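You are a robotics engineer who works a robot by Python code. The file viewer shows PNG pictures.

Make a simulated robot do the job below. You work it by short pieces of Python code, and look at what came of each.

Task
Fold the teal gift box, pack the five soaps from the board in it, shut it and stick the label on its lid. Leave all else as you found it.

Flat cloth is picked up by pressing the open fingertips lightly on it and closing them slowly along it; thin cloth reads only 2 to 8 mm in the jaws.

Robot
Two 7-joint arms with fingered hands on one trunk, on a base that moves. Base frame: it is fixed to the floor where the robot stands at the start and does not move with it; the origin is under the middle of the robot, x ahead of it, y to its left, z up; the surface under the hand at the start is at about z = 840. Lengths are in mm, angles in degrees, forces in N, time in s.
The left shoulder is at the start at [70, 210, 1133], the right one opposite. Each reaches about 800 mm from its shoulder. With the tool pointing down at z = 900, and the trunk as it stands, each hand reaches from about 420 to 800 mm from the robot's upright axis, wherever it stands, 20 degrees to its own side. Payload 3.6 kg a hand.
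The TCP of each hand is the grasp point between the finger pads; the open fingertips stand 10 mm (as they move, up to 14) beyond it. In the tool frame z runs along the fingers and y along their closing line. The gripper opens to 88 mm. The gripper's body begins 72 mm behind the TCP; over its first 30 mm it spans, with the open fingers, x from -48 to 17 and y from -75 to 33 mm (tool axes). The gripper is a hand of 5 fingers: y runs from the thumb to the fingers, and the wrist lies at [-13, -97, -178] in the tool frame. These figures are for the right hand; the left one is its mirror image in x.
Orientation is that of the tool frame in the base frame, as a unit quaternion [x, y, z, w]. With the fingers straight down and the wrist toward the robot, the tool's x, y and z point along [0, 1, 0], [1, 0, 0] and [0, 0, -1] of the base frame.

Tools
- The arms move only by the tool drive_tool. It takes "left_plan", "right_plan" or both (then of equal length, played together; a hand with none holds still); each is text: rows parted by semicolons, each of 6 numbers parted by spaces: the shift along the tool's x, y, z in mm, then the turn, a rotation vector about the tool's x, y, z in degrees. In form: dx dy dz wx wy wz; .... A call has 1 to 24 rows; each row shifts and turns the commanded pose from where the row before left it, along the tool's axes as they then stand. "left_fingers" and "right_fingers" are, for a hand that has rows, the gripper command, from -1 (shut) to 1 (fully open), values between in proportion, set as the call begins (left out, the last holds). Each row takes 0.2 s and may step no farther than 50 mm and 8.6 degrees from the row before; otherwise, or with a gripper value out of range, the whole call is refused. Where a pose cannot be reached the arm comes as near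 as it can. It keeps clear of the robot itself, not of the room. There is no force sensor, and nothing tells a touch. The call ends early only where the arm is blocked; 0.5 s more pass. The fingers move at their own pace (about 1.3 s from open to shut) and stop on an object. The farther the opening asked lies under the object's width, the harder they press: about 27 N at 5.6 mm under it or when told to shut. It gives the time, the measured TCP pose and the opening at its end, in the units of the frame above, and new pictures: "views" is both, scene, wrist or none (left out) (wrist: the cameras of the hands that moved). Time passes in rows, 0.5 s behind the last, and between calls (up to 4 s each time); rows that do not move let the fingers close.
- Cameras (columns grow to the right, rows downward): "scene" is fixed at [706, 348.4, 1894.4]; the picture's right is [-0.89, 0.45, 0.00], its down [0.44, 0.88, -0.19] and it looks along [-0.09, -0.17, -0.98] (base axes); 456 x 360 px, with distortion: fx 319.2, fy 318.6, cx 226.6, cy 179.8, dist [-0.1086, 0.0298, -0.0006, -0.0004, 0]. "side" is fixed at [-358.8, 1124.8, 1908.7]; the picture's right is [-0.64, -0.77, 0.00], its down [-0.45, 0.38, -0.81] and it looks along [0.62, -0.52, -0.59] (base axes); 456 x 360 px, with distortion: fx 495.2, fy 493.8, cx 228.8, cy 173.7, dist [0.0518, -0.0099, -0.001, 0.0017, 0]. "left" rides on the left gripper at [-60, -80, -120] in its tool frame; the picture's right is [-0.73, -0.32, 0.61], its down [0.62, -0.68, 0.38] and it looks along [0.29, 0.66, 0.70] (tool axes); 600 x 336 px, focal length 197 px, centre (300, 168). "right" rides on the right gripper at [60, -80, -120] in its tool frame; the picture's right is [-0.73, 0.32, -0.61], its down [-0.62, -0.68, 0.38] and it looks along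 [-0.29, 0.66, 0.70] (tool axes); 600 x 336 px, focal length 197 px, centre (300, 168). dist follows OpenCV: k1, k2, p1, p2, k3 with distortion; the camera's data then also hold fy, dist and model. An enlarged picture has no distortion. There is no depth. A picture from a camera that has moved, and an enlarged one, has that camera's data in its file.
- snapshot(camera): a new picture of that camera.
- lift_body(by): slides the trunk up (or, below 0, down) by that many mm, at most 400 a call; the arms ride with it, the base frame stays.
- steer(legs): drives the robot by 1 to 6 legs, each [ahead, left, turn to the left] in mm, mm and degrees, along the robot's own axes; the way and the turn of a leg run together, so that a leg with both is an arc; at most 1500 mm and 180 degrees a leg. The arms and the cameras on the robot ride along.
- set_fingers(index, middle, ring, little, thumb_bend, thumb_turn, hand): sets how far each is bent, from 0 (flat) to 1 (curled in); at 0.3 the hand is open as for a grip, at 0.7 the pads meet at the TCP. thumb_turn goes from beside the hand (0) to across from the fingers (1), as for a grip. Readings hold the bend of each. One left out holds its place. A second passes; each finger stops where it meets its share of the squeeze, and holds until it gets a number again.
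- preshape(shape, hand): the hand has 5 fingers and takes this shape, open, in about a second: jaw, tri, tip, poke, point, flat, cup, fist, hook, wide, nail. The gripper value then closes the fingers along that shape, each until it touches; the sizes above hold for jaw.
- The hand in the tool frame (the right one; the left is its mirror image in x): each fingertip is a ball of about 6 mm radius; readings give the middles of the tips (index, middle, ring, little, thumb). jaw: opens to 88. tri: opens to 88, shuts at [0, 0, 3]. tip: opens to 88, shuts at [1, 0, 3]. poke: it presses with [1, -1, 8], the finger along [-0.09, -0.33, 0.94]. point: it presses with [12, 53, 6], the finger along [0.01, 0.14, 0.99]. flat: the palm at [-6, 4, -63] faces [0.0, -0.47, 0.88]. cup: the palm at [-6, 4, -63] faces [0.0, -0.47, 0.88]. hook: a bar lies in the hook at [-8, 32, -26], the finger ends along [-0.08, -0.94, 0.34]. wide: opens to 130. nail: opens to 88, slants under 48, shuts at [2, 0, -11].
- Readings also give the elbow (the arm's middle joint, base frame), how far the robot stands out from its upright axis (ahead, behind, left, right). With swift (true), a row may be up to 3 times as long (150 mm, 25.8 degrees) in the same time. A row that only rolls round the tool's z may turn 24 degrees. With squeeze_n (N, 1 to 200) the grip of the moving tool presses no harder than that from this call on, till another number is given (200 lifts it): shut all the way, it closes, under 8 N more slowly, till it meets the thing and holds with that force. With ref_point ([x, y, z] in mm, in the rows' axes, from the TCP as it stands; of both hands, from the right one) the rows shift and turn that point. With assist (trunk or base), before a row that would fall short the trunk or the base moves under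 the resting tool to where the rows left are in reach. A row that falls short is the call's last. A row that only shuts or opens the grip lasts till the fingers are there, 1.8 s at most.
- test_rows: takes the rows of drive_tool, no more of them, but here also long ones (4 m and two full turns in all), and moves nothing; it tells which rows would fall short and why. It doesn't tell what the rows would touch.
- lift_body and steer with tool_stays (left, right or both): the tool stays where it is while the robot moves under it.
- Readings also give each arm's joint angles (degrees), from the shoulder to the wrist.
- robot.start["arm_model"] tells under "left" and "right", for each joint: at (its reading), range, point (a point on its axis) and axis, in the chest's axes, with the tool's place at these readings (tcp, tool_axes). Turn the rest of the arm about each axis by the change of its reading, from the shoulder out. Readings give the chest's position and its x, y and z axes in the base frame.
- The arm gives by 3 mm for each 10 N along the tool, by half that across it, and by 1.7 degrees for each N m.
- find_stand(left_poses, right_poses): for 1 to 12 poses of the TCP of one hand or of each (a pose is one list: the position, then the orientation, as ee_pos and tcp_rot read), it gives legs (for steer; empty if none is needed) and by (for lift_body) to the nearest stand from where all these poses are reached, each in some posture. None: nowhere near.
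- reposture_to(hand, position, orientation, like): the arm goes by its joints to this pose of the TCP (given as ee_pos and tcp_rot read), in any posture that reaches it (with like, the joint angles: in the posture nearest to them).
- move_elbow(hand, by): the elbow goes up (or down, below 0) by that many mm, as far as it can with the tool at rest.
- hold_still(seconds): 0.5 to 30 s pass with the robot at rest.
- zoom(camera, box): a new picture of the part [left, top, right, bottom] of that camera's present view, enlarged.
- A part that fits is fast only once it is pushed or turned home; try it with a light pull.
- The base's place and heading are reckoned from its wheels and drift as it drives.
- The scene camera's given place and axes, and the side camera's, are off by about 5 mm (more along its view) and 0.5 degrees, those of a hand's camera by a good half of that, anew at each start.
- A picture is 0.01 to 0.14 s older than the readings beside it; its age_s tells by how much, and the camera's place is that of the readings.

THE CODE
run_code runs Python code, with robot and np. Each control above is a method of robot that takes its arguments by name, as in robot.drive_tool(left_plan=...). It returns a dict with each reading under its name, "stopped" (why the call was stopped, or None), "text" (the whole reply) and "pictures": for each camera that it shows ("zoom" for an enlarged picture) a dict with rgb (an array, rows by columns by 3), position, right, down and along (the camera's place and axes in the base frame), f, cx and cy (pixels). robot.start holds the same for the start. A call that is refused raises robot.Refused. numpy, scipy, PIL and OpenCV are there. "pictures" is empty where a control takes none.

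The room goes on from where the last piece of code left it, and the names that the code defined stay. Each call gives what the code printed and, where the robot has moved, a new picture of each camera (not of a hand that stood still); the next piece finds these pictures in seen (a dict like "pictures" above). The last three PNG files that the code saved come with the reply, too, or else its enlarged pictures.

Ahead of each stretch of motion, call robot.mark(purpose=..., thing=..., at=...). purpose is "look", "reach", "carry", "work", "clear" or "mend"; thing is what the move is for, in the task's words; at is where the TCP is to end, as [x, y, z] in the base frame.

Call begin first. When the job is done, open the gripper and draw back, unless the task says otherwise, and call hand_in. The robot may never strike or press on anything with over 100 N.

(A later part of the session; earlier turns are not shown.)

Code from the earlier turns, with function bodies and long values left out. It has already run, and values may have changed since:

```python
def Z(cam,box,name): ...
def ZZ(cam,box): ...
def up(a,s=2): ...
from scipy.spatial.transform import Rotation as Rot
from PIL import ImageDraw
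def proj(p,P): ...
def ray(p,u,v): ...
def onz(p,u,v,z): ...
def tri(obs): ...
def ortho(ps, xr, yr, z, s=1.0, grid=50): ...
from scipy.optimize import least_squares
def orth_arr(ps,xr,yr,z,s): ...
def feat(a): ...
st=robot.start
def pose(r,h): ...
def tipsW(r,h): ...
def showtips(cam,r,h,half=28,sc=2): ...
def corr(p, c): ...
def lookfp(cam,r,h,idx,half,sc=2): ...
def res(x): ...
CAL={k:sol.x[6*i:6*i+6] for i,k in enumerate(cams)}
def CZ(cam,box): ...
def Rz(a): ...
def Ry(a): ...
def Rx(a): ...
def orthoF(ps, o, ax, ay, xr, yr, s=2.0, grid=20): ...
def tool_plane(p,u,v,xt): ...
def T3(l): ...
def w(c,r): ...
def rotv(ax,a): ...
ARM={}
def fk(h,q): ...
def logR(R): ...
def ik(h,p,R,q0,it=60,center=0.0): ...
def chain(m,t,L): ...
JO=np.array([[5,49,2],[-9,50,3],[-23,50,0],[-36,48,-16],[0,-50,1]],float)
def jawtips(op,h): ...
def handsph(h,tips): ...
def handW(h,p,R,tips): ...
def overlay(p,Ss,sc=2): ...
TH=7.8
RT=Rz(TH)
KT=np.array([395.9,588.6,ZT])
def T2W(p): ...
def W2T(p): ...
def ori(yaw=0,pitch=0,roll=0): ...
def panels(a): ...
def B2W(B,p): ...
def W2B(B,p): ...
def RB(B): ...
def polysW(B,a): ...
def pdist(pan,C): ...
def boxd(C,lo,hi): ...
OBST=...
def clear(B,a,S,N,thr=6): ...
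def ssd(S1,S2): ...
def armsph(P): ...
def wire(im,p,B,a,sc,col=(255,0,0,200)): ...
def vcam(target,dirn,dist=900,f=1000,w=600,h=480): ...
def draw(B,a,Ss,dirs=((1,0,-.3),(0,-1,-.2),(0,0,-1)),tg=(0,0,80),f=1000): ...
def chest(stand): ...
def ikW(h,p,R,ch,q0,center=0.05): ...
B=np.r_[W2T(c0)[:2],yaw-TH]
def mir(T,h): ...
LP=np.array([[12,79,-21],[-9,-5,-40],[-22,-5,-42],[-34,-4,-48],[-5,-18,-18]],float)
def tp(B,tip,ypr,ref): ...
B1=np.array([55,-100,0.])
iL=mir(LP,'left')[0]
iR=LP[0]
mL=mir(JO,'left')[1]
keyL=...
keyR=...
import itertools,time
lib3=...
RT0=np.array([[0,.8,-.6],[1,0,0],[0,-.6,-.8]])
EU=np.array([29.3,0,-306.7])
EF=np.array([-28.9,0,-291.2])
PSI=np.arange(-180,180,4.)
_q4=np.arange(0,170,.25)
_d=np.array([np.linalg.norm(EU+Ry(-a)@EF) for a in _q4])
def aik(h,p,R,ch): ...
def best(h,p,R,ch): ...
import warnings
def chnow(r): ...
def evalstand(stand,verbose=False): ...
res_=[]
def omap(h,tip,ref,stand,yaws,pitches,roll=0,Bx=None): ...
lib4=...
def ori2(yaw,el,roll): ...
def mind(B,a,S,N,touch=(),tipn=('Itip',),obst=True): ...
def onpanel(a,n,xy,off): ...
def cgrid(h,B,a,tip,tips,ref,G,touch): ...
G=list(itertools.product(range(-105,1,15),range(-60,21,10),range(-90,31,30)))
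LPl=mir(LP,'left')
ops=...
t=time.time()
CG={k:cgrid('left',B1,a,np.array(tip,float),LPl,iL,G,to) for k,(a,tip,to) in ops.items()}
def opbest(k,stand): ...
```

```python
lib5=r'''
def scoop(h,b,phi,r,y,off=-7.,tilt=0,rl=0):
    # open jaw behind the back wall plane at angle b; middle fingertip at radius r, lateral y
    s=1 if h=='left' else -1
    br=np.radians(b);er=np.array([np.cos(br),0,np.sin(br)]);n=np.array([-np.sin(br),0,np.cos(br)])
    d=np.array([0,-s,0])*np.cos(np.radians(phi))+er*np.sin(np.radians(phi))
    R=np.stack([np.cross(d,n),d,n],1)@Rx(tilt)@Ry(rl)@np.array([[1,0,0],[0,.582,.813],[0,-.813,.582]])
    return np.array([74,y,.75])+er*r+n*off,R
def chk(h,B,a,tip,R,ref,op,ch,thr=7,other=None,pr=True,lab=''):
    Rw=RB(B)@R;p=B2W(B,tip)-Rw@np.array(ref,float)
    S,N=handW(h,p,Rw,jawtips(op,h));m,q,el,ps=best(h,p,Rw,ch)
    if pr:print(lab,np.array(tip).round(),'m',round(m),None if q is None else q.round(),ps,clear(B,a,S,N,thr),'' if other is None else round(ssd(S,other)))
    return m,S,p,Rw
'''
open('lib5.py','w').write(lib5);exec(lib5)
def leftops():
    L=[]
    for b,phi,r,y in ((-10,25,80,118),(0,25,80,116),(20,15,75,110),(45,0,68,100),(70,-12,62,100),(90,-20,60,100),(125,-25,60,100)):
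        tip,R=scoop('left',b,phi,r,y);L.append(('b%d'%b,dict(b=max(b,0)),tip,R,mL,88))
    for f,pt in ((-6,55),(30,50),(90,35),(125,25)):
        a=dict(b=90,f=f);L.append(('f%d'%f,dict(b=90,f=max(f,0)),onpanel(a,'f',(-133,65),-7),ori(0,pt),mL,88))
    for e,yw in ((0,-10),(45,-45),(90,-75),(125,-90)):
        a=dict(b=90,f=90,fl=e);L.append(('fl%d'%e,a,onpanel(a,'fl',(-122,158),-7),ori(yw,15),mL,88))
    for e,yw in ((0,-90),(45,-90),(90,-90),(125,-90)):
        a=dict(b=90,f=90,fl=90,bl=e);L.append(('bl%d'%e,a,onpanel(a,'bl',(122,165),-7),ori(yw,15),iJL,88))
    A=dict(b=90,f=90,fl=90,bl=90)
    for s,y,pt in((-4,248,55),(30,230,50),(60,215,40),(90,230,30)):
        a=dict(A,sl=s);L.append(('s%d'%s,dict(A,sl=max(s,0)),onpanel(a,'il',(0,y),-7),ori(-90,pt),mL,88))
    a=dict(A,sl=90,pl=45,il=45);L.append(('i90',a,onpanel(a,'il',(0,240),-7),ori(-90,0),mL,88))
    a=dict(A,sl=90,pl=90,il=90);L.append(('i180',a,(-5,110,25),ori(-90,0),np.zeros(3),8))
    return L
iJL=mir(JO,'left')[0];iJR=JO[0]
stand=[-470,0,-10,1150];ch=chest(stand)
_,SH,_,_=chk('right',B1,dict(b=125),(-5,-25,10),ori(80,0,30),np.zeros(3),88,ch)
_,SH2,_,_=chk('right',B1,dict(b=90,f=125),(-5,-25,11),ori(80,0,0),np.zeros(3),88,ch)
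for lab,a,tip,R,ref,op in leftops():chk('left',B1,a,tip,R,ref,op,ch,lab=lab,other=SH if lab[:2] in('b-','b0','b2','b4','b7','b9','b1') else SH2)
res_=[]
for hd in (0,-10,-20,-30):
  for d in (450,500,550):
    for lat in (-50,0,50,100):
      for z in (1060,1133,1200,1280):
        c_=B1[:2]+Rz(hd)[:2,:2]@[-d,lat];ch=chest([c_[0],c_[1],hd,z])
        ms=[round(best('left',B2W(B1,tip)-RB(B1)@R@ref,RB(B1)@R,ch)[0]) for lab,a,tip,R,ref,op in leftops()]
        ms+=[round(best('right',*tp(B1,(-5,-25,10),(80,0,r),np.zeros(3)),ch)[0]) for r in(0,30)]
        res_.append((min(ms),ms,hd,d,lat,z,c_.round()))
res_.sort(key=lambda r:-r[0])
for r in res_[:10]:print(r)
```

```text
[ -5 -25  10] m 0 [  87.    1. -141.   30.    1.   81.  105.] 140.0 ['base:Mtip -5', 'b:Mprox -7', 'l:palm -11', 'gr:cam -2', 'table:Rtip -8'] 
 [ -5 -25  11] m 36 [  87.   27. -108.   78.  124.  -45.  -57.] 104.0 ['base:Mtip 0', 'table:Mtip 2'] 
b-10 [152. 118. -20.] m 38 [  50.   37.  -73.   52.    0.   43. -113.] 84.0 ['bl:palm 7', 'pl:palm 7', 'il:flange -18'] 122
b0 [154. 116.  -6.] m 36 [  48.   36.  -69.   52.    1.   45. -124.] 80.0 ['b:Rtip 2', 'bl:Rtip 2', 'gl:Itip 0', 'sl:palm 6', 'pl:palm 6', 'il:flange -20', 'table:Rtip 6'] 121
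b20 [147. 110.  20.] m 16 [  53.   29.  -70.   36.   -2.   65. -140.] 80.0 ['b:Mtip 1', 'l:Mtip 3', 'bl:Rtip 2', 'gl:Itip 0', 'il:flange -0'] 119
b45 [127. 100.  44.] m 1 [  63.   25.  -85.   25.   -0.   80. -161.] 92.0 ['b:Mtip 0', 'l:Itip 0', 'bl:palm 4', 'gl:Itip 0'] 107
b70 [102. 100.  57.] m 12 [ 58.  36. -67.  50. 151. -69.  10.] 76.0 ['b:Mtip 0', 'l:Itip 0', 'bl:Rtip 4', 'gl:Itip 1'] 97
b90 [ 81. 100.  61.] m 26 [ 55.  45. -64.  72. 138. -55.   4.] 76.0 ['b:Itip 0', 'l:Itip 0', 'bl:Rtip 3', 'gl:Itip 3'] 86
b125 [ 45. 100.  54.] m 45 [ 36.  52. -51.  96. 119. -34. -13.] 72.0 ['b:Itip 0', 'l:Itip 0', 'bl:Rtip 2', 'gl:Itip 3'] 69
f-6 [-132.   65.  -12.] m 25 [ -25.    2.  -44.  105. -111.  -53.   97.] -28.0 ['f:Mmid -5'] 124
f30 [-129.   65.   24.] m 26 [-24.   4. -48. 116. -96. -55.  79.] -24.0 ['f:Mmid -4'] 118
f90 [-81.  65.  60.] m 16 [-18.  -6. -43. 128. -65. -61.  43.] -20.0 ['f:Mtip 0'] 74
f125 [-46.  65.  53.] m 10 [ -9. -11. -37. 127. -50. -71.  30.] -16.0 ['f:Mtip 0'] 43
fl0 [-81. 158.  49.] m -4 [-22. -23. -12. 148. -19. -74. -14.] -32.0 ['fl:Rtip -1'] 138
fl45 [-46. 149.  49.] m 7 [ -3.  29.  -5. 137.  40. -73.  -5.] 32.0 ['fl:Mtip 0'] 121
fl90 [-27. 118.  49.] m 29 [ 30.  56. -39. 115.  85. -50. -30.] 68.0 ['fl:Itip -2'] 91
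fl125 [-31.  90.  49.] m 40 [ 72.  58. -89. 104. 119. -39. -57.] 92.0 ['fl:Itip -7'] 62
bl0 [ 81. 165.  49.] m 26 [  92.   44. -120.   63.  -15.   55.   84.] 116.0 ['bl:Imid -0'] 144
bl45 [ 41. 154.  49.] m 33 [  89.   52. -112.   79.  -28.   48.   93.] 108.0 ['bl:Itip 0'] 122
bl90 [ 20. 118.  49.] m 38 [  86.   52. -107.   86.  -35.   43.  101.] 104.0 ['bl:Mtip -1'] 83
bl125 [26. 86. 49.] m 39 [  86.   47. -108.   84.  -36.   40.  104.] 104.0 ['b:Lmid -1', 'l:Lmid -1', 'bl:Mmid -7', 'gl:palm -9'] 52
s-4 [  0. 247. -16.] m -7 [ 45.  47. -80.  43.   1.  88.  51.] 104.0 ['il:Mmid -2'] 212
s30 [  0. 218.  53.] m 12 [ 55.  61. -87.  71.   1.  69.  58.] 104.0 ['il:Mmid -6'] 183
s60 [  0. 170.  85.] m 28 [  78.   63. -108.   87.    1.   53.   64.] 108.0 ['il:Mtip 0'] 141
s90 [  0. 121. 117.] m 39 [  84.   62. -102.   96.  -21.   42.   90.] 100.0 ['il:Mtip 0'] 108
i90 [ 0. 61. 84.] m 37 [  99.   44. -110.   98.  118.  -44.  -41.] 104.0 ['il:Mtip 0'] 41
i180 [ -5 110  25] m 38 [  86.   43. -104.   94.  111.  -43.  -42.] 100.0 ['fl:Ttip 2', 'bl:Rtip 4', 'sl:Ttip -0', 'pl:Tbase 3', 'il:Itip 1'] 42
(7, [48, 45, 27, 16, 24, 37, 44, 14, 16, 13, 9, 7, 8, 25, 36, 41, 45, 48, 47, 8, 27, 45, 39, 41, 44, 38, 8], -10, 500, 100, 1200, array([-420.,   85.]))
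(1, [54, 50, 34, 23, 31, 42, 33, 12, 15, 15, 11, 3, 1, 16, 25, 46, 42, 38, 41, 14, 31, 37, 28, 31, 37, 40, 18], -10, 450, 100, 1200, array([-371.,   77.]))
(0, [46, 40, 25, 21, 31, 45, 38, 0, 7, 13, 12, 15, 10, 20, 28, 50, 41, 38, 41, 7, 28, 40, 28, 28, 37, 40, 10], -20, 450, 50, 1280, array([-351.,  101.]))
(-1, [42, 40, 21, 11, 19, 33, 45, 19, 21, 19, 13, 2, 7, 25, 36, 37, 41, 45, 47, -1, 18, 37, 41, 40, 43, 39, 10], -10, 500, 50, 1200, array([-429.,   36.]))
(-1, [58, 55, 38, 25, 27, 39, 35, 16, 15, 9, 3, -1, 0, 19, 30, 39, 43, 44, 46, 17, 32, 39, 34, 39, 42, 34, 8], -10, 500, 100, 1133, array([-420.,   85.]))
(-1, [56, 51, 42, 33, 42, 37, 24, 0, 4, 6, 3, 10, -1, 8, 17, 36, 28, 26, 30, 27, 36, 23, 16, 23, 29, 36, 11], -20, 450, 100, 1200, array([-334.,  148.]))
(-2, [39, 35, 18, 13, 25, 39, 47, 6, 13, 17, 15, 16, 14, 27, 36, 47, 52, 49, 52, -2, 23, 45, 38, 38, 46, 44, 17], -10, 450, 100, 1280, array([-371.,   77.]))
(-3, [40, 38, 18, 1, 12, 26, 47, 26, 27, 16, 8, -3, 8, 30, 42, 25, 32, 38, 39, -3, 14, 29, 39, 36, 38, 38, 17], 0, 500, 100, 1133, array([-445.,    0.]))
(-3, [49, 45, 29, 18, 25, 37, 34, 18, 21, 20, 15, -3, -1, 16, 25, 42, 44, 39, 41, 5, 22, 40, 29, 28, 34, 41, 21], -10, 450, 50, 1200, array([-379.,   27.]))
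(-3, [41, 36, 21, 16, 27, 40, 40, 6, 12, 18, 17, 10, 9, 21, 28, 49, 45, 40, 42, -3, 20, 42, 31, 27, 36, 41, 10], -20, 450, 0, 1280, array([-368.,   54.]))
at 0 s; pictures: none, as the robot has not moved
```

```python
lib6=r'''
def best(h,p,R,ch,fam=0,pr=(10,124)):
    r=aik(h,p,R,ch)
    if r is None:return -99,None,None,None
    Q,M,El,W,S=r;Q=Q.copy()
    Mm=np.where((Q[:,:,5]<0)if fam==0 else (Q[:,:,5]>0),M,-99);Mm[:,(PSI<pr[0])|(PSI>pr[1])]=-99
    i,j=np.unravel_index(Mm.argmax(),M.shape);return Mm[i,j],Q[i,j],El[j],PSI[j]
'''
open('lib6.py','w').write(lib6);exec(lib6)
stand=[-440,60,-12,1180];ch=chest(stand)
def tryop(h,B,a,tip,R,ref,op,touch,tipn):
    Rw=RB(B)@R;p=B2W(B,tip)-Rw@ref;S,N=handW(h,p,Rw,jawtips(op,h));m,q,el,ps=best(h,p,Rw,ch)
    return m,mind(B,a,S,N,touch,tipn),ps
FT=('Itip','Mtip','Rtip','Ltip')
for b in (-8,0,20,45,70,90,125):
    out=[]
    for r,phi,tilt,rl in itertools.product((60,80,110,150),(-30,-15,0,15,30),(-15,0,15),(-30,0,30)):
        y=(118 if r<100 else 130) if b<10 else (110 if b<30 else 100)
        tip,R=scoop('left',b,phi,r,y,tilt=tilt,rl=rl)
        m,(c,w_),ps=tryop('left',B1,dict(b=max(b,0)),tip,R,mL,88,('b','l','gl','bl'),FT)
        if c>3:out.append((round(m),round(c),w_,(r,phi,tilt,rl),ps))
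    print(b,sorted(out,reverse=True)[:5])
for lab,a,tip,ref in [('f0',dict(b=90),(-133,65,-14),mL),('f125',dict(b=90,f=125),(-46,65,53),mL),('fl0',dict(b=90,f=90),(-81,158,49),mL),('s0',dict(b=90,f=90,fl=90,bl=90),(0,248,-14),mL),('s30',dict(b=90,f=90,fl=90,bl=90,sl=30),(0,218,53),mL)]:
    print(lab);omap('left',tip,ref,stand,range(-90,16,15),(10,25,40,55))
```

```text
-8 [(50, 10, 'gl:Imid', (110, 30, -15, 30), np.float64(56.0)), (43, 14, 'gl:Imid', (150, 30, -15, 30), np.float64(52.0)), (42, 15, 'gl:Lmid', (150, 30, -15, 0), np.float64(52.0)), (34, 5, 'bl:palm', (80, 15, -15, 30), np.float64(60.0)), (29, 15, 'il:wrist', (150, 30, 0, 30), np.float64(24.0))]
0 [(29, 5, 'gl:Imid', (150, 30, 0, 0), np.float64(32.0)), (22, 5, 'gl:Imid', (80, 15, 0, 0), np.float64(48.0)), (14, 9, 'gl:Imid', (110, 30, 15, 0), np.float64(28.0)), (-99, 10, 'gl:Imid', (60, -15, 15, 0), None), (-99, 10, 'bl:Imid', (60, 0, 15, 0), None)]
20 [(28, 4, 'il:wrist', (150, 30, 0, 0), np.float64(100.0)), (21, 4, 'il:flange', (80, 15, 0, 0), np.float64(44.0)), (16, 5, 'gl:Imid', (110, 15, 0, 0), np.float64(48.0)), (3, 7, 'bl:Imid', (60, 0, 0, 0), np.float64(112.0)), (-99, 9, 'gl:Imid', (150, 30, 15, 0), None)]
45 [(16, 5, 'gl:Imid', (150, 15, 0, 0), np.float64(104.0)), (14, 4, 'bl:palm', (60, 0, 0, 0), np.float64(60.0)), (13, 5, 'gl:Imid', (80, 0, 0, 0), np.float64(116.0)), (9, 5, 'gl:Imid', (110, 0, 0, 0), np.float64(64.0)), (4, 5, 'gl:Imid', (60, -15, 0, 0), np.float64(84.0))]
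70 [(22, 5, 'gl:Imid', (80, -15, 0, 0), np.float64(72.0)), (22, 5, 'gl:Imid', (60, -15, 0, 0), np.float64(72.0)), (21, 5, 'gl:Imid', (110, -15, 0, 0), np.float64(72.0)), (21, 5, 'gl:Imid', (60, -30, 0, 0), np.float64(84.0)), (20, 5, 'gl:Imid', (150, 0, 0, 0), np.float64(56.0))]
90 [(38, 5, 'gl:Imid', (60, -30, 0, 0), np.float64(80.0)), (38, 3, 'gl:palm', (110, -30, 0, 0), np.float64(84.0)), (37, 5, 'gl:Imid', (150, -30, 0, 0), np.float64(84.0)), (37, 3, 'gl:palm', (80, -30, 0, 0), np.float64(80.0)), (33, 5, 'gl:Imid', (150, -15, 0, 0), np.float64(68.0))]
125 [(47, 9, 'gl:Tbase', (60, -30, 15, 0), np.float64(84.0)), (45, 5, 'gl:Imid', (80, -15, 0, 0), np.float64(60.0)), (41, 5, 'gl:Imid', (60, -15, 0, 0), np.float64(60.0)), (40, 5, 'gl:Imid', (110, -15, 0, 0), np.float64(56.0)), (39, 5, 'gl:Imid', (60, -30, 0, 0), np.float64(52.0))]
f0
left (-133, 65, -14) yaws [-90, -75, -60, -45, -30, -15, 0, 15]
  p 10 [23, 16, 11, 10, 1, -9, -11, -11]
  p 25 [28, 20, 15, 14, 16, -2, -18, -24]
  p 40 [38, 30, 24, 23, 26, 3, -15, -28]
  p 55 [32, 43, 38, 36, 28, 4, -14, -27]
f125
left (-46, 65, 53) yaws [-90, -75, -60, -45, -30, -15, 0, 15]
  p 10 [32, 23, 16, 13, 12, 1, -5, -10]
  p 25 [36, 25, 17, 13, 13, 2, -12, -23]
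  p 40 [43, 31, 23, 18, 19, 16, -3, -18]
  p 55 [32, 41, 33, 29, 30, 24, 3, -14]
fl0
left (-81, 158, 49) yaws [-90, -75, -60, -45, -30, -15, 0, 15]
  p 10 [21, 12, 5, -1, -2, -7, -13, -14]
  p 25 [27, 17, 8, 2, 0, 3, -11, -26]
  p 40 [35, 25, 16, 10, 8, 11, -2, -20]
  p 55 [25, 36, 27, 22, 20, 22, 2, -16]
s0
left (0, 248, -14) yaws [-90, -75, -60, -45, -30, -15, 0, 15]
  p 10 [38, 37, 28, 20, 15, 13, 4, -6]
  p 25 [29, 42, 33, 24, 18, 16, 18, 4]
  p 40 [17, 31, 43, 34, 27, 25, 27, 11]
  p 55 [3, 18, 30, 38, 34, 38, 37, 11]
s30
left (0, 218, 53) yaws [-90, -75, -60, -45, -30, -15, 0, 15]
  p 10 [39, 29, 20, 12, 7, 6, 0, -7]
  p 25 [31, 34, 22, 14, 8, 6, 7, -9]
  p 40 [24, 37, 30, 20, 15, 13, 16, 1]
  p 55 [13, 27, 40, 31, 26, 24, 27, 6]
at 0 s; pictures: none, as the robot has not moved
```

```python
rL=mir(JO,'left')[2];rR=JO[2]
def leftops():
    L=[]
    for b,r,phi,y in ((-7,150,30,135),(0,150,30,133),(20,125,22,112),(45,90,5,100),(70,68,-15,100),(90,60,-25,100),(125,60,-28,100)):
        tip,R=scoop('left',b,phi,r,y);L.append(('b%d'%b,dict(b=max(b,0)),tip,R,mL,88))
    for f,pt in ((-6,65),(30,55),(90,40),(125,35)):
        a=dict(b=90,f=f);L.append(('f%d'%f,dict(b=90,f=max(f,0)),onpanel(a,'f',(-133,65),-7),ori(-45,pt),rL,88))
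    for e,yw in ((0,-65),(45,-70),(90,-80),(125,-90)):
        a=dict(b=90,f=90,fl=e);L.append(('fl%d'%e,a,onpanel(a,'fl',(-124,165),-7),ori(yw,20),rL,88))
    for e,yw in ((0,-90),(45,-90),(90,-90),(125,-90)):
        a=dict(b=90,f=90,fl=90,bl=e);L.append(('bl%d'%e,a,onpanel(a,'bl',(122,165),-7),ori(yw,15),iJL,88))
    A=dict(b=90,f=90,fl=90,bl=90)
    for s,y,pt,yw in((-4,248,60,-65),(30,230,50,-70),(60,215,40,-80),(90,230,30,-90)):
        a=dict(A,sl=s);L.append(('s%d'%s,dict(A,sl=max(s,0)),onpanel(a,'il',(0,y),-7),ori(yw,pt),mL,88))
    a=dict(A,sl=90,pl=45,il=45);L.append(('i90',a,onpanel(a,'il',(0,240),-7),ori(-90,0),mL,88))
    a=dict(A,sl=90,pl=90,il=90);L.append(('i180',a,(-5,110,25),ori(-90,0),np.zeros(3),8))
    return L
B0=B.copy();LO=leftops();res_=[]
for hd in (0,-6,-12,-18):
  for x in (-400,-430,-460,-490):
    for y in (0,40,80,120):
      for z in (1133,1190):
        ch=chest([x,y,hd,z])
        ms=[round(best('left',B2W(B1,tip)-RB(B1)@R@ref,RB(B1)@R,ch)[0]) for lab,a,tip,R,ref,op in LO]
        ms+=[round(best('right',*tp(Bx,(-5,-25,10),(75,0,r),np.zeros(3)),ch)[0]) for Bx,r in((B1,0),(B1,-30),(B0,-30))]
        res_.append((min(ms),ms,x,y,hd,z))
res_.sort(key=lambda r:-r[0])
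for r in res_[:8]:print(r)
for r in [r for r in res_ if r[-1]==1133][:4]:print(r)
```

```text
(9, [11, 20, 18, 10, 18, 33, 42, 32, 28, 13, 15, 9, 18, 29, 35, 28, 35, 40, 41, 17, 30, 35, 35, 40, 43, 37, 50, 48], -460, 40, -18, 1190)
(8, [18, 22, 25, 15, 20, 35, 44, 42, 25, 14, 18, 8, 19, 32, 40, 28, 35, 40, 40, 29, 41, 40, 39, 38, 39, 36, 22, 47], -430, 80, 0, 1133)
(8, [31, 33, 29, 21, 29, 43, 41, 35, 37, 22, 24, 8, 17, 29, 37, 38, 44, 50, 49, 28, 40, 36, 38, 42, 43, 40, 28, 54], -400, 120, -6, 1190)
(8, [25, 25, 18, 10, 18, 32, 39, 30, 26, 10, 12, 8, 17, 27, 33, 27, 33, 39, 41, 14, 27, 32, 35, 36, 41, 41, 37, 47], -430, 0, -12, 1190)
(8, [23, 26, 26, 19, 26, 41, 42, 37, 36, 21, 23, 8, 18, 30, 38, 36, 42, 48, 48, 27, 42, 38, 40, 42, 43, 36, 39, 54], -430, 120, -12, 1190)
(8, [18, 22, 25, 16, 21, 36, 44, 43, 26, 15, 19, 8, 19, 32, 41, 29, 35, 40, 41, 30, 41, 40, 40, 38, 40, 25, 49, 47], -490, 120, -18, 1133)
(7, [22, 26, 23, 13, 18, 32, 43, 38, 21, 10, 14, 7, 18, 30, 38, 25, 32, 37, 38, 25, 36, 38, 35, 37, 39, 39, 21, 44], -430, 40, 0, 1133)
(7, [29, 28, 21, 13, 21, 36, 39, 33, 29, 13, 15, 7, 16, 27, 33, 31, 37, 43, 44, 18, 32, 38, 38, 38, 42, 40, 37, 49], -430, 40, -12, 1190)
(8, [18, 22, 25, 15, 20, 35, 44, 42, 25, 14, 18, 8, 19, 32, 40, 28, 35, 40, 40, 29, 41, 40, 39, 38, 39, 36, 22, 47], -430, 80, 0, 1133)
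(8, [18, 22, 25, 16, 21, 36, 44, 43, 26, 15, 19, 8, 19, 32, 41, 29, 35, 40, 41, 30, 41, 40, 40, 38, 40, 25, 49, 47], -490, 120, -18, 1133)
(7, [22, 26, 23, 13, 18, 32, 43, 38, 21, 10, 14, 7, 18, 30, 38, 25, 32, 37, 38, 25, 36, 38, 35, 37, 39, 39, 21, 44], -430, 40, 0, 1133)
(7, [30, 32, 29, 19, 24, 38, 43, 43, 27, 16, 19, 7, 18, 30, 39, 31, 37, 43, 43, 31, 38, 38, 42, 38, 40, 32, 41, 51], -460, 120, -12, 1133)
at 0 s; pictures: none, as the robot has not moved
```

```python
stand=[-455,100,-12,1133]
tgt=T2W([stand[0],stand[1],0])[:2];dth=TH+stand[2]
x,y,hd=st['robot x, y, heading']
d=Rz(-hd-(dth-hd)/2)[:2,:2]@(tgt-[x,y])
print(tgt,d,dth)
robot.mark(purpose='reach',thing='teal gift box',at=B2W(B0,(-5,-25,10)).round().tolist())
r=robot.steer(legs=[[float(d[0]),float(d[1]),float(dth-hd)]])
print(r['text'])
```

```text
[-68.5 625.9] [-90.2 624.4] -4.2
t: 4.0
left_ee_pos: [328.8, 1041.4, 1056.2]
left_tcp_rot: [0.73, 0.684, 0.0, -0.001]
left_opening: 87.6
left_shape: jaw
left_bend: [0.3, 0.3, 0.3, 0.3, 0.3, 0.97]
left_fingertips: [[-4.7, 49.2, 2.0], [9.4, 50.3, 3.1], [22.7, 50.2, -0.2], [35.7, 47.3, -16.2], [0.1, -50.0, 1.8]]
left_joint angles: [-61.5, 72.8, 88.8, 126.1, 86.6, -81.0, 19.1]
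left_elbow: [-20.5, 1146.3, 1102.8]
right_ee_pos: [478.5, 617.6, 1065.5]
right_tcp_rot: [0.73, 0.683, 0.0, -0.001]
right_opening: 87.7
right_shape: jaw
right_bend: [0.3, 0.3, 0.3, 0.3, 0.3, 0.97]
right_fingertips: [[4.8, 48.6, 1.8], [-8.6, 50.1, 2.2], [-23.3, 50.3, 0.5], [-36.4, 47.7, -16.3], [0.0, -49.5, 1.0]]
right_joint angles: [111.5, 16.6, -96.2, 94.7, -105.9, 80.9, -99.8]
right_elbow: [269.4, 340.5, 1241.4]
trunk travel left (down, up): [-669.0, 271.0]
robot x, y, heading: [-67.7, 633.4, -3.8]
stands out: [609.0, 267.0, 572.0, 329.0]
chest position: [-64.6, 634.3, 1134.2]
chest axes: [[0.9978, -0.066, -0.0022], [0.066, 0.9978, -0.0005], [0.0023, 0.0003, 1.0]]
at 4 s; pictures: scene, right, left, side
```

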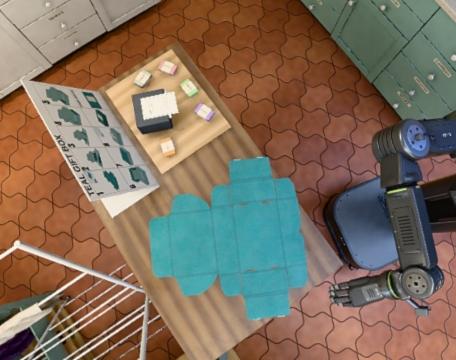

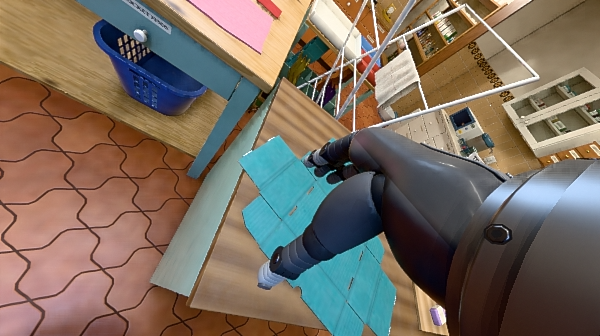

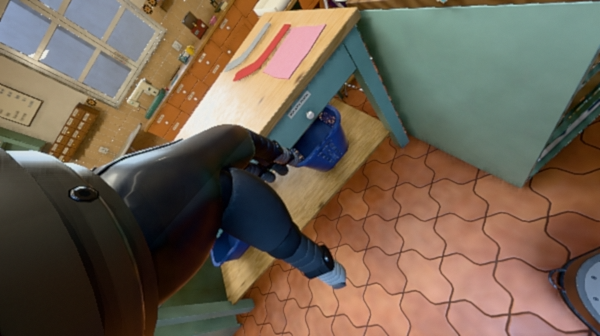

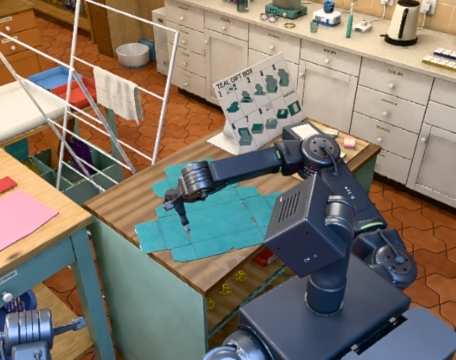

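```python
lib7=r'''
ODO=np.zeros(4)  # dx,dy,dz,dyaw : true = Rz(dyaw)(odo-OC)+OC+d
OC=np.array([500.,450,840])
def o2w(p): return (np.array(p,float)-OC)@Rz(ODO[3]).T+OC+ODO[:3]
def w2o(p): return (np.array(p,float)-OC-ODO[:3])@Rz(ODO[3])+OC
def poseW(r,h):
    p,R=pose(r,h);return o2w(p),Rz(ODO[3])@R
def tipsT(r,h):
    p,R=poseW(r,h);return p+np.array(r[h+'_fingertips'])@R.T
def chW(r):
    c,R=chnow(r);return o2w(c),Rz(ODO[3])@R
def fixcam(p,cam):
    q=corr(p,CAL[cam])
    if cam in('left','right'):
        q['position']=o2w(q['position'])
        for k in('right','down','along'):q[k]=Rz(ODO[3])@q[k]
    return q
def CZ(cam,box): return fixcam(ZZ(cam,[int(round(v)) for v in box]),cam)
def SN(cam): return fixcam(robot.snapshot(camera=cam)['pictures'][cam],cam)
def look(cam,P,half):
    p=SN(cam);H,W_=p['rgb'].shape[:2];c=proj(p,P)[0];z=(np.array(P)-p['position'])@p['along'];hh=half*p['f']/z;hw=hh*W_/H
    hh=min(hh,H/2);hw=min(hw,W_/2)
    cx=np.clip(c[0],hw,W_-hw);cy=np.clip(c[1],hh,H-hh)
    return CZ(cam,[cx-hw,cy-hh,cx+hw,cy+hh])
def dots(im,p,P,sc,col=(255,0,0)):
    d=ImageDraw.Draw(im)
    for u in proj(p,P)*sc: d.ellipse([u[0]-2,u[1]-2,u[0]+2,u[1]+2],fill=col)
    return im
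def circ(im,p,P,sc,rad=6,col=(255,255,0)):
    d=ImageDraw.Draw(im);P=np.atleast_2d(P)
    for u,z in zip(proj(p,P)*sc,(P-p['position'])@p['along']):
        r=rad*p['f']*sc/z
        if r>0:d.ellipse([u[0]-r,u[1]-r,u[0]+r,u[1]+r],outline=col)
    return im
'''
open('lib7.py','w').write(lib7);exec(lib7)
cur=r
p=CZ('right',[225,120,425,336]);wire(up(p['rgb'],2),p,B0,{},2).save('a.png');pA=p
p=look('scene',tipsT(cur,'right').mean(0)+[-30,0,30],110);circ(up(p['rgb']),p,tipsT(cur,'right'),2).save('b.png');pB=p
p=look('side',tipsT(cur,'right').mean(0)+[0,0,30],110);circ(up(p['rgb']),p,tipsT(cur,'right'),2).save('c.png');pC=p
```

```text
at 4 s; pictures: a.png, b.png, c.png
```

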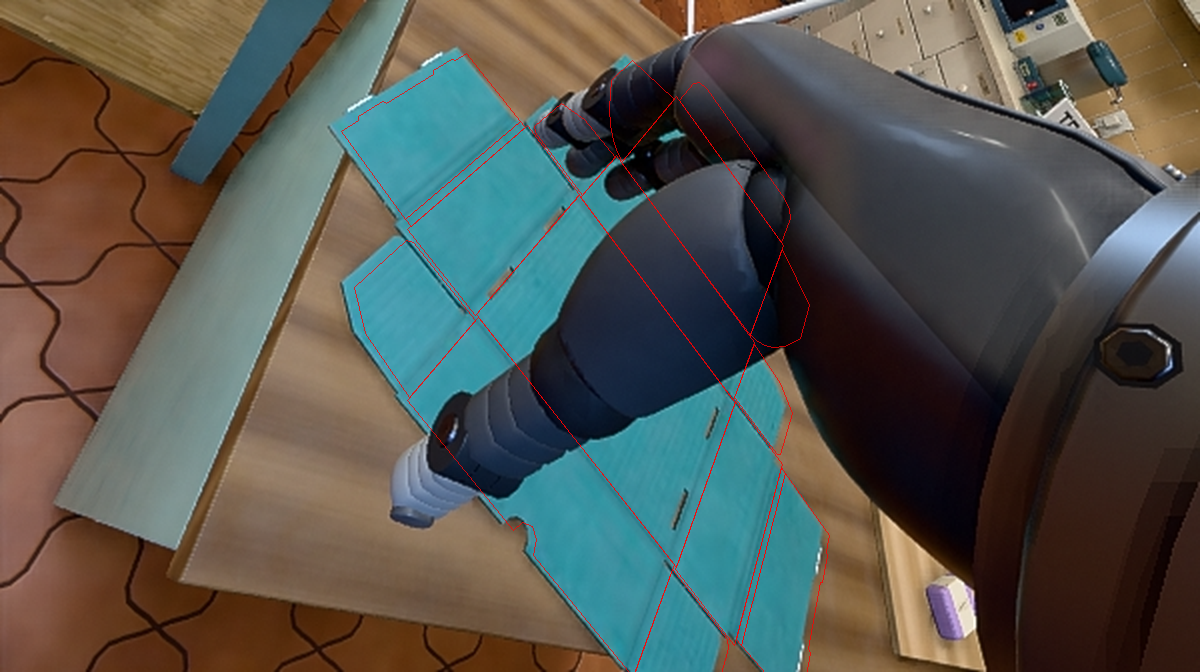

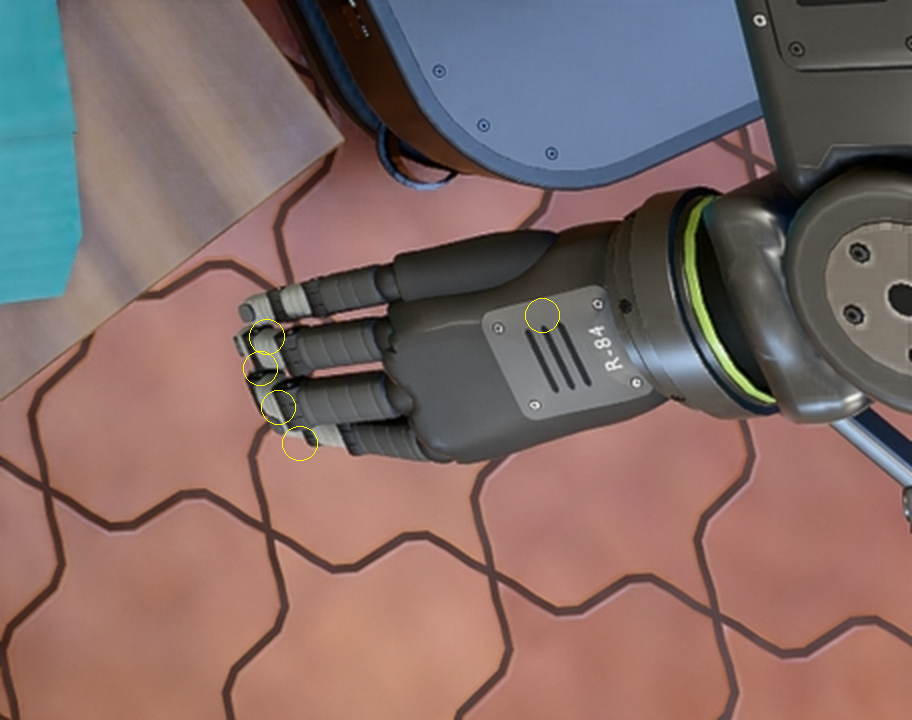

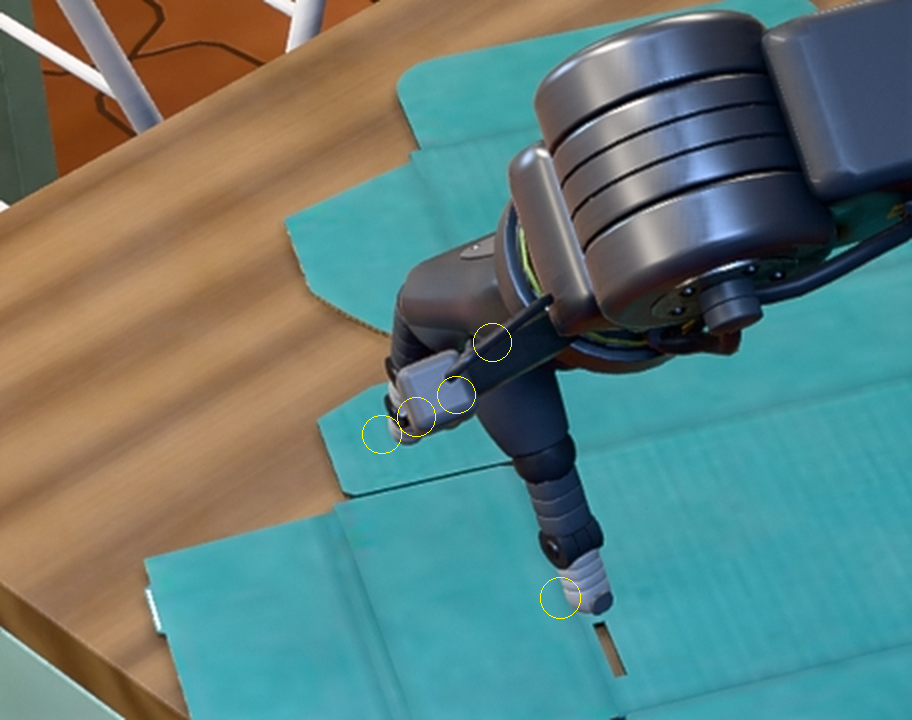

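```python
def rawcam(p):
    q=dict(p);q['position']=w2o(p['position'])
    for k in('right','down','along'):q[k]=Rz(-ODO[3])@q[k]
    return q
F_=[((-68.5,261),(328,124)),((68.5,261),(459,47)),((-127.5,180.5),(342,281)),((39.5,107),(555,218)),((-39.5,107),(501,282)),((39.5,-107),(712,422)),((-39.5,-107),(681,508)),((68.5,-261),(825,531))]
PW=[B2W(B0,(x,y,1.5)) for (x,y),_ in F_]+[KT];UV=[u for _,u in F_]+[(168,577)]
ra=rawcam(pA);TRo=tipsW(cur,'right')
def res(x):
    global ODO
    ODO=x;out=[]
    for P,u in zip(PW,UV):
        o,d=ray(ra,u[0]/2,u[1]/2);out+=list(np.cross(w2o(P)-o,d))
    for p,T,u in((pB,TRo[3],(258,308)),(pC,TRo[4],(588,592))):
        o,d=ray(p,u[0]/2,u[1]/2);out+=list(np.cross(o2w(T)-o,d))
    out.append(x[2]/0.5)
    return np.array(out)
sol=least_squares(res,np.zeros(4));ODO=sol.x;print(np.round(ODO,2),sol.fun[:-1].reshape(-1,3))
lib8=r'''
from scipy.spatial.transform import Slerp
from scipy.interpolate import PchipInterpolator
CMD={}
def sync(h,r=None): CMD[h]=pose(r or cur,h)
def cmdW(h): return o2w(CMD[h][0]),Rz(ODO[3])@CMD[h][1]
def spline(keys,n=None,vmax=35,wmax=7,ref=np.zeros(3),ease=True,lin=False):
    # keys: list of (tcp position, R) in world; interpolates the point ref smoothly; returns rows' poses without the first
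    P=np.array([p+R@ref for p,R in keys]);Q=Rot.from_matrix([R for p,R in keys]).as_quat()
    for i in range(1,len(Q)):
        if Q[i]@Q[i-1]<0:Q[i]*=-1
    vm=np.broadcast_to(vmax,len(keys)-1)
    L=[max(np.linalg.norm(P[i+1]-P[i])/vm[i],np.degrees(2*np.arccos(min(1,Q[i]@Q[i+1])))/wmax,1e-3) for i in range(len(P)-1)]
    s=np.r_[0,np.cumsum(L)]
    f=PchipInterpolator(s,np.c_[P,Q]) if not lin else (lambda t:np.stack([np.interp(t,s,c) for c in np.c_[P,Q].T],1))
    N=n or max(1,int(np.ceil(s[-1])))
    while True:
        u=np.arange(0,N+1)/N
        if ease and N>3:u=0.75*u+0.25*(3*u**2-2*u**3)
        V=f(u*s[-1]);Rs=Rot.from_quat(V[:,3:]).as_matrix();out=[(v[:3]-R@ref,R) for v,R in zip(V,Rs)]
        ok=all(np.linalg.norm(b[0]-a[0])<49 and np.degrees(np.linalg.norm(logR(a[1].T@b[1])))<8.45 for a,b in zip(out,out[1:]))
        if ok or n:return out[1:]
        N+=1
def torows(h,path,start=None):
    p,R=start or CMD[h];rows=[]
    for pw,Rw in path:
        p2=w2o(pw);R2=Rz(-ODO[3])@Rw
        d=(R.T@(p2-p)).round(2);w=np.degrees(logR(R.T@R2)).round(3)
        rows.append(' '.join('%.3f'%v for v in np.r_[d,w]));p=p+R@d;R=R@Rot.from_rotvec(np.radians(w)).as_matrix()
    return rows,(p,R)
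def padto(path,n,h): return path+[path[-1] if path else cmdW(h)]*(n-len(path))
def test(left=None,right=None):
    kw={}
    for h,pa in(('left',left),('right',right)):
        if pa:
            if len(pa)>24:pa=[pa[int(round(i))] for i in np.linspace(0,len(pa)-1,24)]
            kw[h+'_plan']='; '.join(torows(h,pa)[0])
    r=robot.test_rows(**kw);print(r['text']);return r
def report(r,hs):
    for h in hs:
        p,R=pose(r,h);e=Rz(ODO[3])@(p-CMD[h][0]);w=np.degrees(logR(R@CMD[h][1].T))
        print(h,'T',W2T(o2w(p)),'err(T)',e@RT,'rot',w,'open',r[h+'_opening'],'bend',r[h+'_bend'],'q',np.round(r[h+'_joint angles']))
    if r['stopped']:print('STOPPED',r['stopped'],r['text'])
def go(left=None,right=None,lf=None,rf=None,quiet=False,**kw):
    global cur
    n=max(len(left or []),len(right or []));P={}
    if left is not None:P['left']=padto(left,n,'left')
    if right is not None:P['right']=padto(right,n,'right')
    k=int(np.ceil(n/24));m=int(np.ceil(n/k))
    for i in range(0,n,m):
        a=dict(kw);end={}
        for h in P:
            rows,end[h]=torows(h,P[h][i:i+m]);a[h+'_plan']='; '.join(rows)
        if i==0:
            if lf is not None:a['left_fingers']=lf
            if rf is not None:a['right_fingers']=rf
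        r=robot.drive_tool(**a);cur=r;CMD.update(end)
        if r['stopped']:
            report(r,P)
            for h in P:sync(h)
            raise RuntimeError('stopped')
    if not quiet:report(r,P)
    return r
def g(op): return float(np.clip(op/44-1,-1,1))
def mark(pu,th,p): robot.mark(purpose=pu,thing=th,at=w2o(p).round().tolist())
def PB(B,tip,R,ref=np.zeros(3)):
    Rw=RB(B)@R;return B2W(B,tip)-Rw@np.array(ref,float),Rw
def pathchk(h,path,B,a,op=88,thr=8,other=None,step=1,tips=None):
    ch=chW(cur)
    for i,(p,R) in list(enumerate(path))[::step]:
        S,N=handW(h,p,R,jawtips(op[i] if np.ndim(op) else op,h) if tips is None else tips);m,q,el,ps=best(h,p,R,ch)
        print(i,W2B(B,p).round(),'m',round(m),ps,clear(B,a[i] if isinstance(a,list) else a,S,N,thr),'' if other is None else round(ssd(S,other)))
'''
open('lib8.py','w').write(lib8);exec(lib8)
sync('left');sync('right')
HR=ori(75,0,-30)
pre=PB(B0,(-40,-45,110),HR)
print(best('right',*pre,chW(cur)),best('right',*PB(B0,(-5,-25,10),HR),chW(cur)))
path=spline([cmdW('right'),pre,PB(B0,(-5,-25,20),HR)]);print(len(path))
t=test(right=path);print(t.keys())
```

```text
[-0.1 -9.7 -0.1 -0. ] [[-0.1  1.5 -0.2]
 [-1.1  0.4 -1.2]
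 [-1.3  1.  -0.8]
 [ 0.4  0.5  0. ]
 [-0.4  0.3 -0.4]
 [ 0.4 -0.7  1.1]
 [-0.9 -1.3  1.2]
 [-0.9 -0.2 -0.1]
 [ 4.4  2.5 -0.7]
 [ 0.2  1.9  0.5]
 [ 1.1  2.  -0.2]]
(np.float64(41.320198427704696), array([ 93.9,  53.8, -99.4,  94.2,  74.5, -39.7, -19.7]), array([ 177.5,  165.4, 1143. ]), np.float64(96.0)) (np.float64(50.693436551844286), array([ 79.5,  44.1, -96.1,  77.7,  71.3, -30.3, -25. ]), array([ 211.4,  201. , 1087.2]), np.float64(96.0))
16
right hand would fall short: row 9, 10 (row 9: joint 3, 7 at its end (1 is at the shoulder); short by 11.0 mm and 2.0 degrees; another posture of the arm reaches the last pose; with assist the robot looks for a place from which the rows are in reach)
right fingertips at the last pose, as now bent (base frame): [[611.0, 407.0, 857.0], [622.0, 400.0, 863.0], [631.0, 394.0, 873.0], [632.0, 391.0, 893.0], [557.0, 324.0, 860.0]]
dict_keys(['stopped', 'text', 'right hand would fall short', 'right fingertips at the last pose, as now bent (base frame)', 'pictures'])
at 4 s; pictures: scene, side
```

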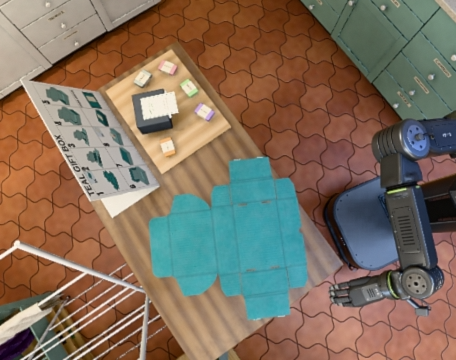

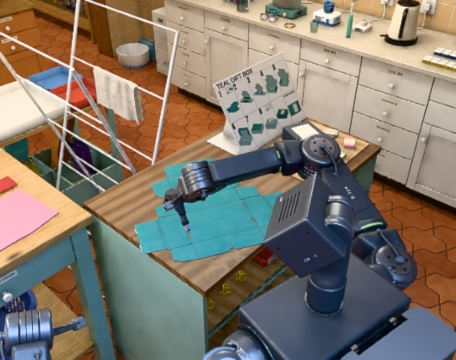

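```python
def repost(h,pw,like):
    global cur
    p=w2o(pw[0]);R=Rz(-ODO[3])@pw[1]
    cur=robot.reposture_to(hand=h,position=p.round(1).tolist(),orientation=Rot.from_matrix(R).as_quat().round(5).tolist(),like=[float(v) for v in like])
    CMD[h]=(p,R);report(cur,[h]);print(cur['t'],cur['chest position'])
pre=PB(B0,(-15,-30,85),HR)
mark('reach','teal gift box',PB(B0,(-5,-25,10),HR)[0])
repost('right',pre,best('right',*pre,chW(cur))[1])
print(cur['text'])
```

```text
right T [ 146.6 -258.1   85.6] err(T) [ 0.1 -0.9  0.6] rot [-0.2  0.1 -0. ] open 87.7 bend [0.3, 0.3, 0.3, 0.3, 0.3, 0.97] q [ 87.  49. -94.  86.  74. -39. -24.]
8.2 [-66.3, 633.6, 1133.6]
t: 8.2
left_ee_pos: [327.4, 1043.0, 1054.8]
left_tcp_rot: [0.73, 0.684, -0.001, 0.0]
left_opening: 87.6
left_shape: jaw
left_bend: [0.3, 0.3, 0.3, 0.3, 0.3, 0.97]
left_fingertips: [[-4.7, 49.2, 2.0], [9.4, 50.3, 3.1], [22.7, 50.2, -0.2], [35.7, 47.3, -16.2], [0.1, -50.0, 1.8]]
left_joint angles: [-61.6, 72.5, 88.6, 126.0, 86.5, -80.7, 18.8]
left_elbow: [-20.5, 1144.4, 1102.8]
right_ee_pos: [576.3, 362.5, 926.2]
right_tcp_rot: [0.292, 0.921, -0.08, 0.246]
right_opening: 87.7
right_shape: jaw
right_bend: [0.3, 0.3, 0.3, 0.3, 0.3, 0.97]
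right_fingertips: [[4.8, 48.6, 1.8], [-8.6, 50.1, 2.2], [-23.3, 50.3, 0.5], [-36.4, 47.7, -16.3], [0.0, -49.5, 1.0]]
right_joint angles: [86.7, 49.0, -93.8, 86.4, 73.5, -39.0, -23.7]
right_elbow: [197.1, 193.2, 1116.4]
trunk travel left (down, up): [-669.0, 271.0]
robot x, y, heading: [-67.7, 633.3, -3.8]
stands out: [713.0, 267.0, 572.0, 489.0]
chest position: [-66.3, 633.6, 1133.6]
chest axes: [[0.9978, -0.066, -0.0021], [0.066, 0.9978, -0.0006], [0.0021, 0.0005, 1.0]]
at 8 s; pictures: scene, right, side
```

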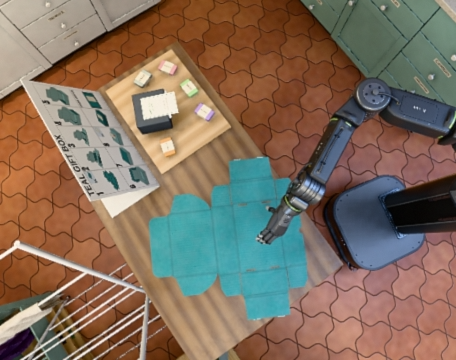

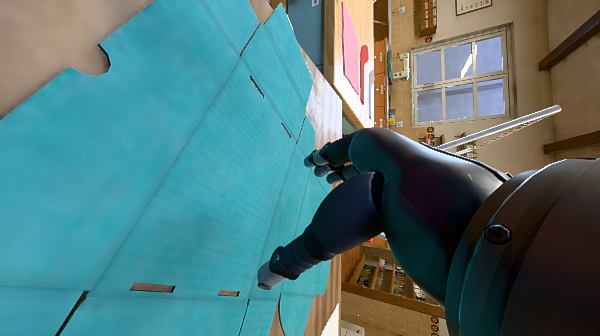

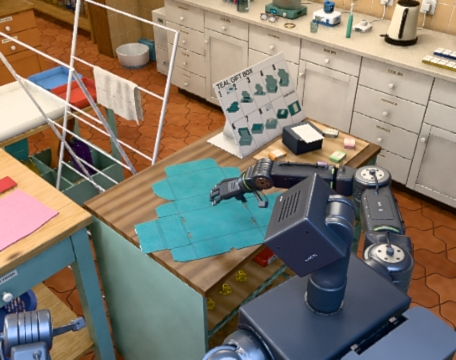

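```python
p=CZ('right',[0,0,340,336]);wire(up(p['rgb'],2),p,B0,{},2).save('a.png');pA=p
print(p['f'],p['cx'],p['cy'])
ps=[CZ('right',[u,v,u+120,v+67]) for u in (0,100,200) for v in range(0,280,53)]
orthoF(ps,B2W(B0,(0,0,1.5)),RB(B0)[:,0],RB(B0)[:,1],(-160,90),(-150,150),3,grid=10).save('b.png')
```

```text
197.3 300.0 168.0
at 8 s; pictures: a.png, b.png
```

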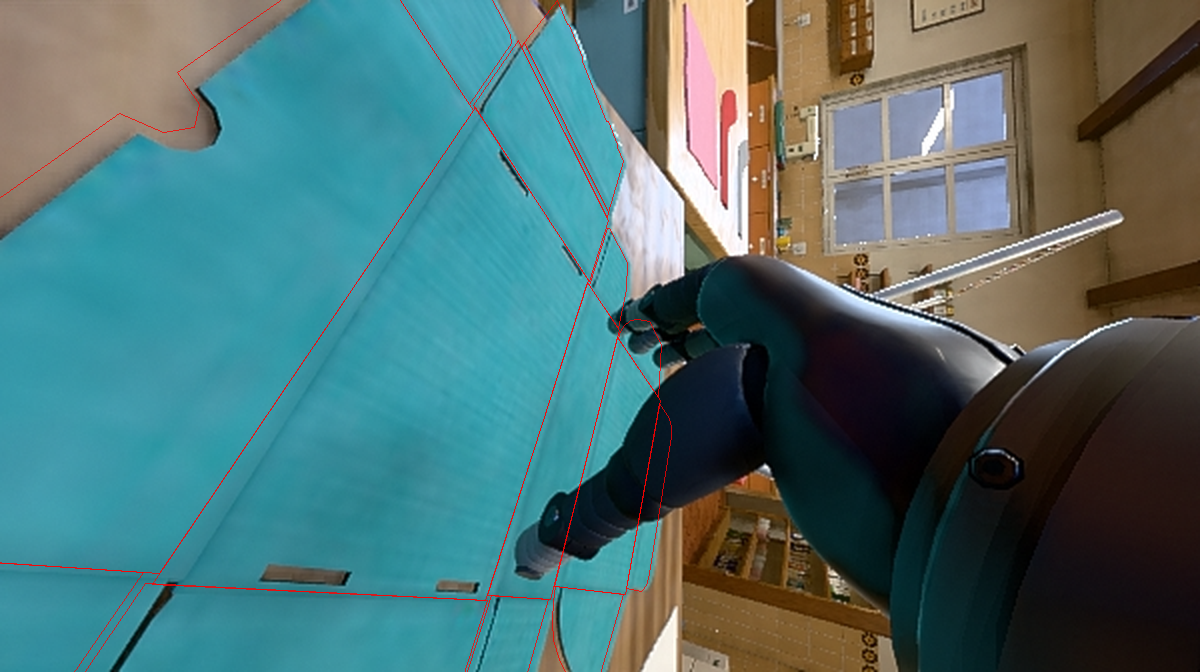

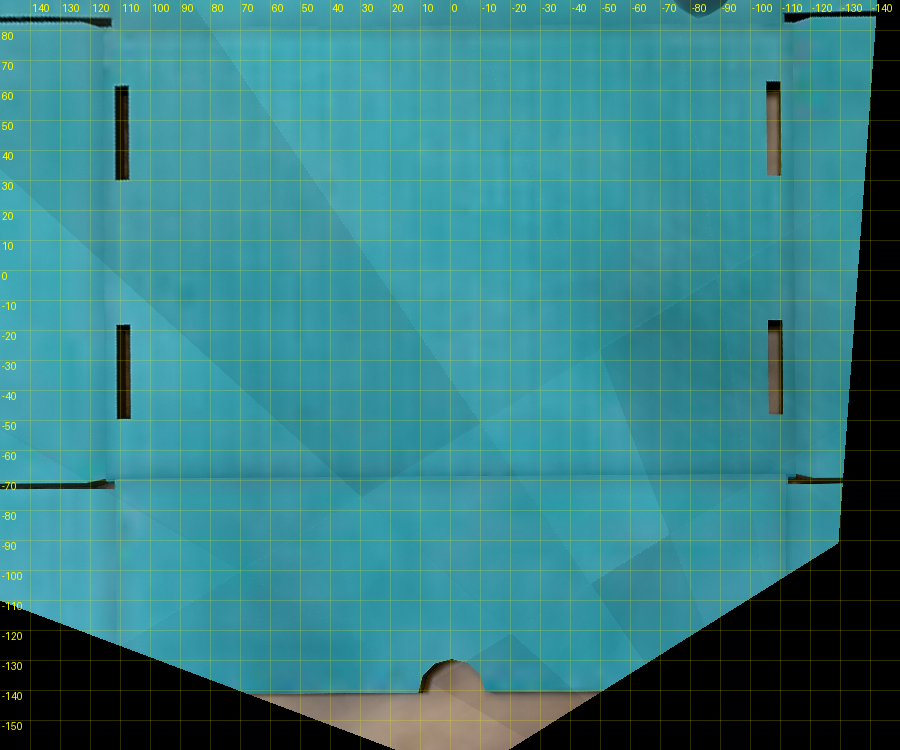

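```python
psA=ps
hold=PB(B0,(-3,-25,10.5),HR)
path=spline([cmdW('right'),PB(B0,(-3,-25,22),HR),hold],vmax=[25,6])
r=go(right=path);print(r['right_fingertips'],W2B(B0,tipsT(r,'right')),r['chest position'])
```

```text
right T [ 159.5 -258.3   13. ] err(T) [0.  0.2 2.5] rot [-0.1  0.   0.1] open 87.8 bend [0.3, 0.3, 0.3, 0.3, 0.3, 0.97] q [ 79.  44. -94.  78.  71. -31. -26.]
[[5.0, 49.7, 1.8], [-8.6, 50.1, 2.2], [-23.3, 50.3, 0.5], [-36.4, 47.7, -16.3], [0.0, -49.5, 1.0]] [[  6.3  24.1   8.8]
 [ 18.   21.4  15.3]
 [ 29.5  18.6  24.1]
 [ 31.7  15.4  45.2]
 [-15.3 -72.8  12.2]] [-66.4, 633.7, 1133.6]
at 9 s; pictures: scene, right, side
```

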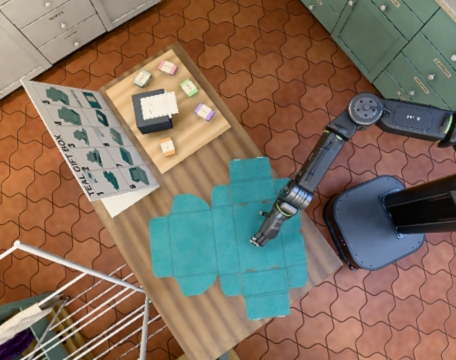

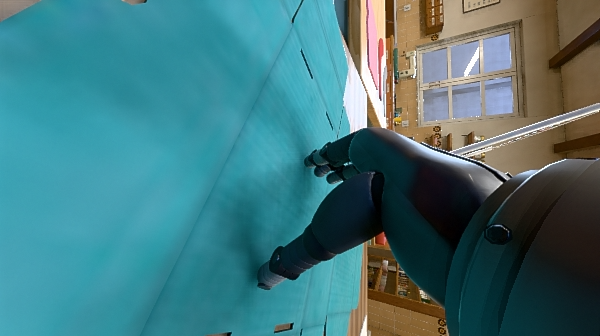

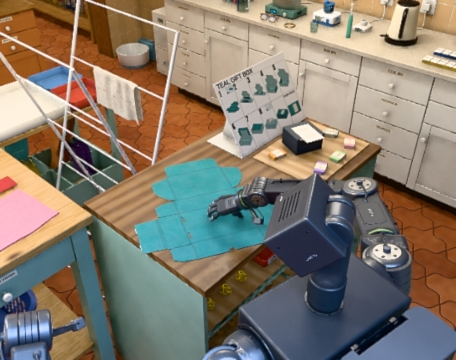

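```python
p=CZ('right',[230,240,330,300]);circ(up(p['rgb'],1.5),p,tipsT(cur,'right'),1.5).save('a.png')
p=CZ('right',[270,130,370,190]);circ(up(p['rgb'],1.5),p,tipsT(cur,'right'),1.5).save('b.png')
p=look('side',tipsT(cur,'right')[[0,4]].mean(0)+[0,0,10],75);circ(up(p['rgb']),p,tipsT(cur,'right'),2).save('c.png')
```

```text
at 9 s; pictures: a.png, b.png, c.png
```

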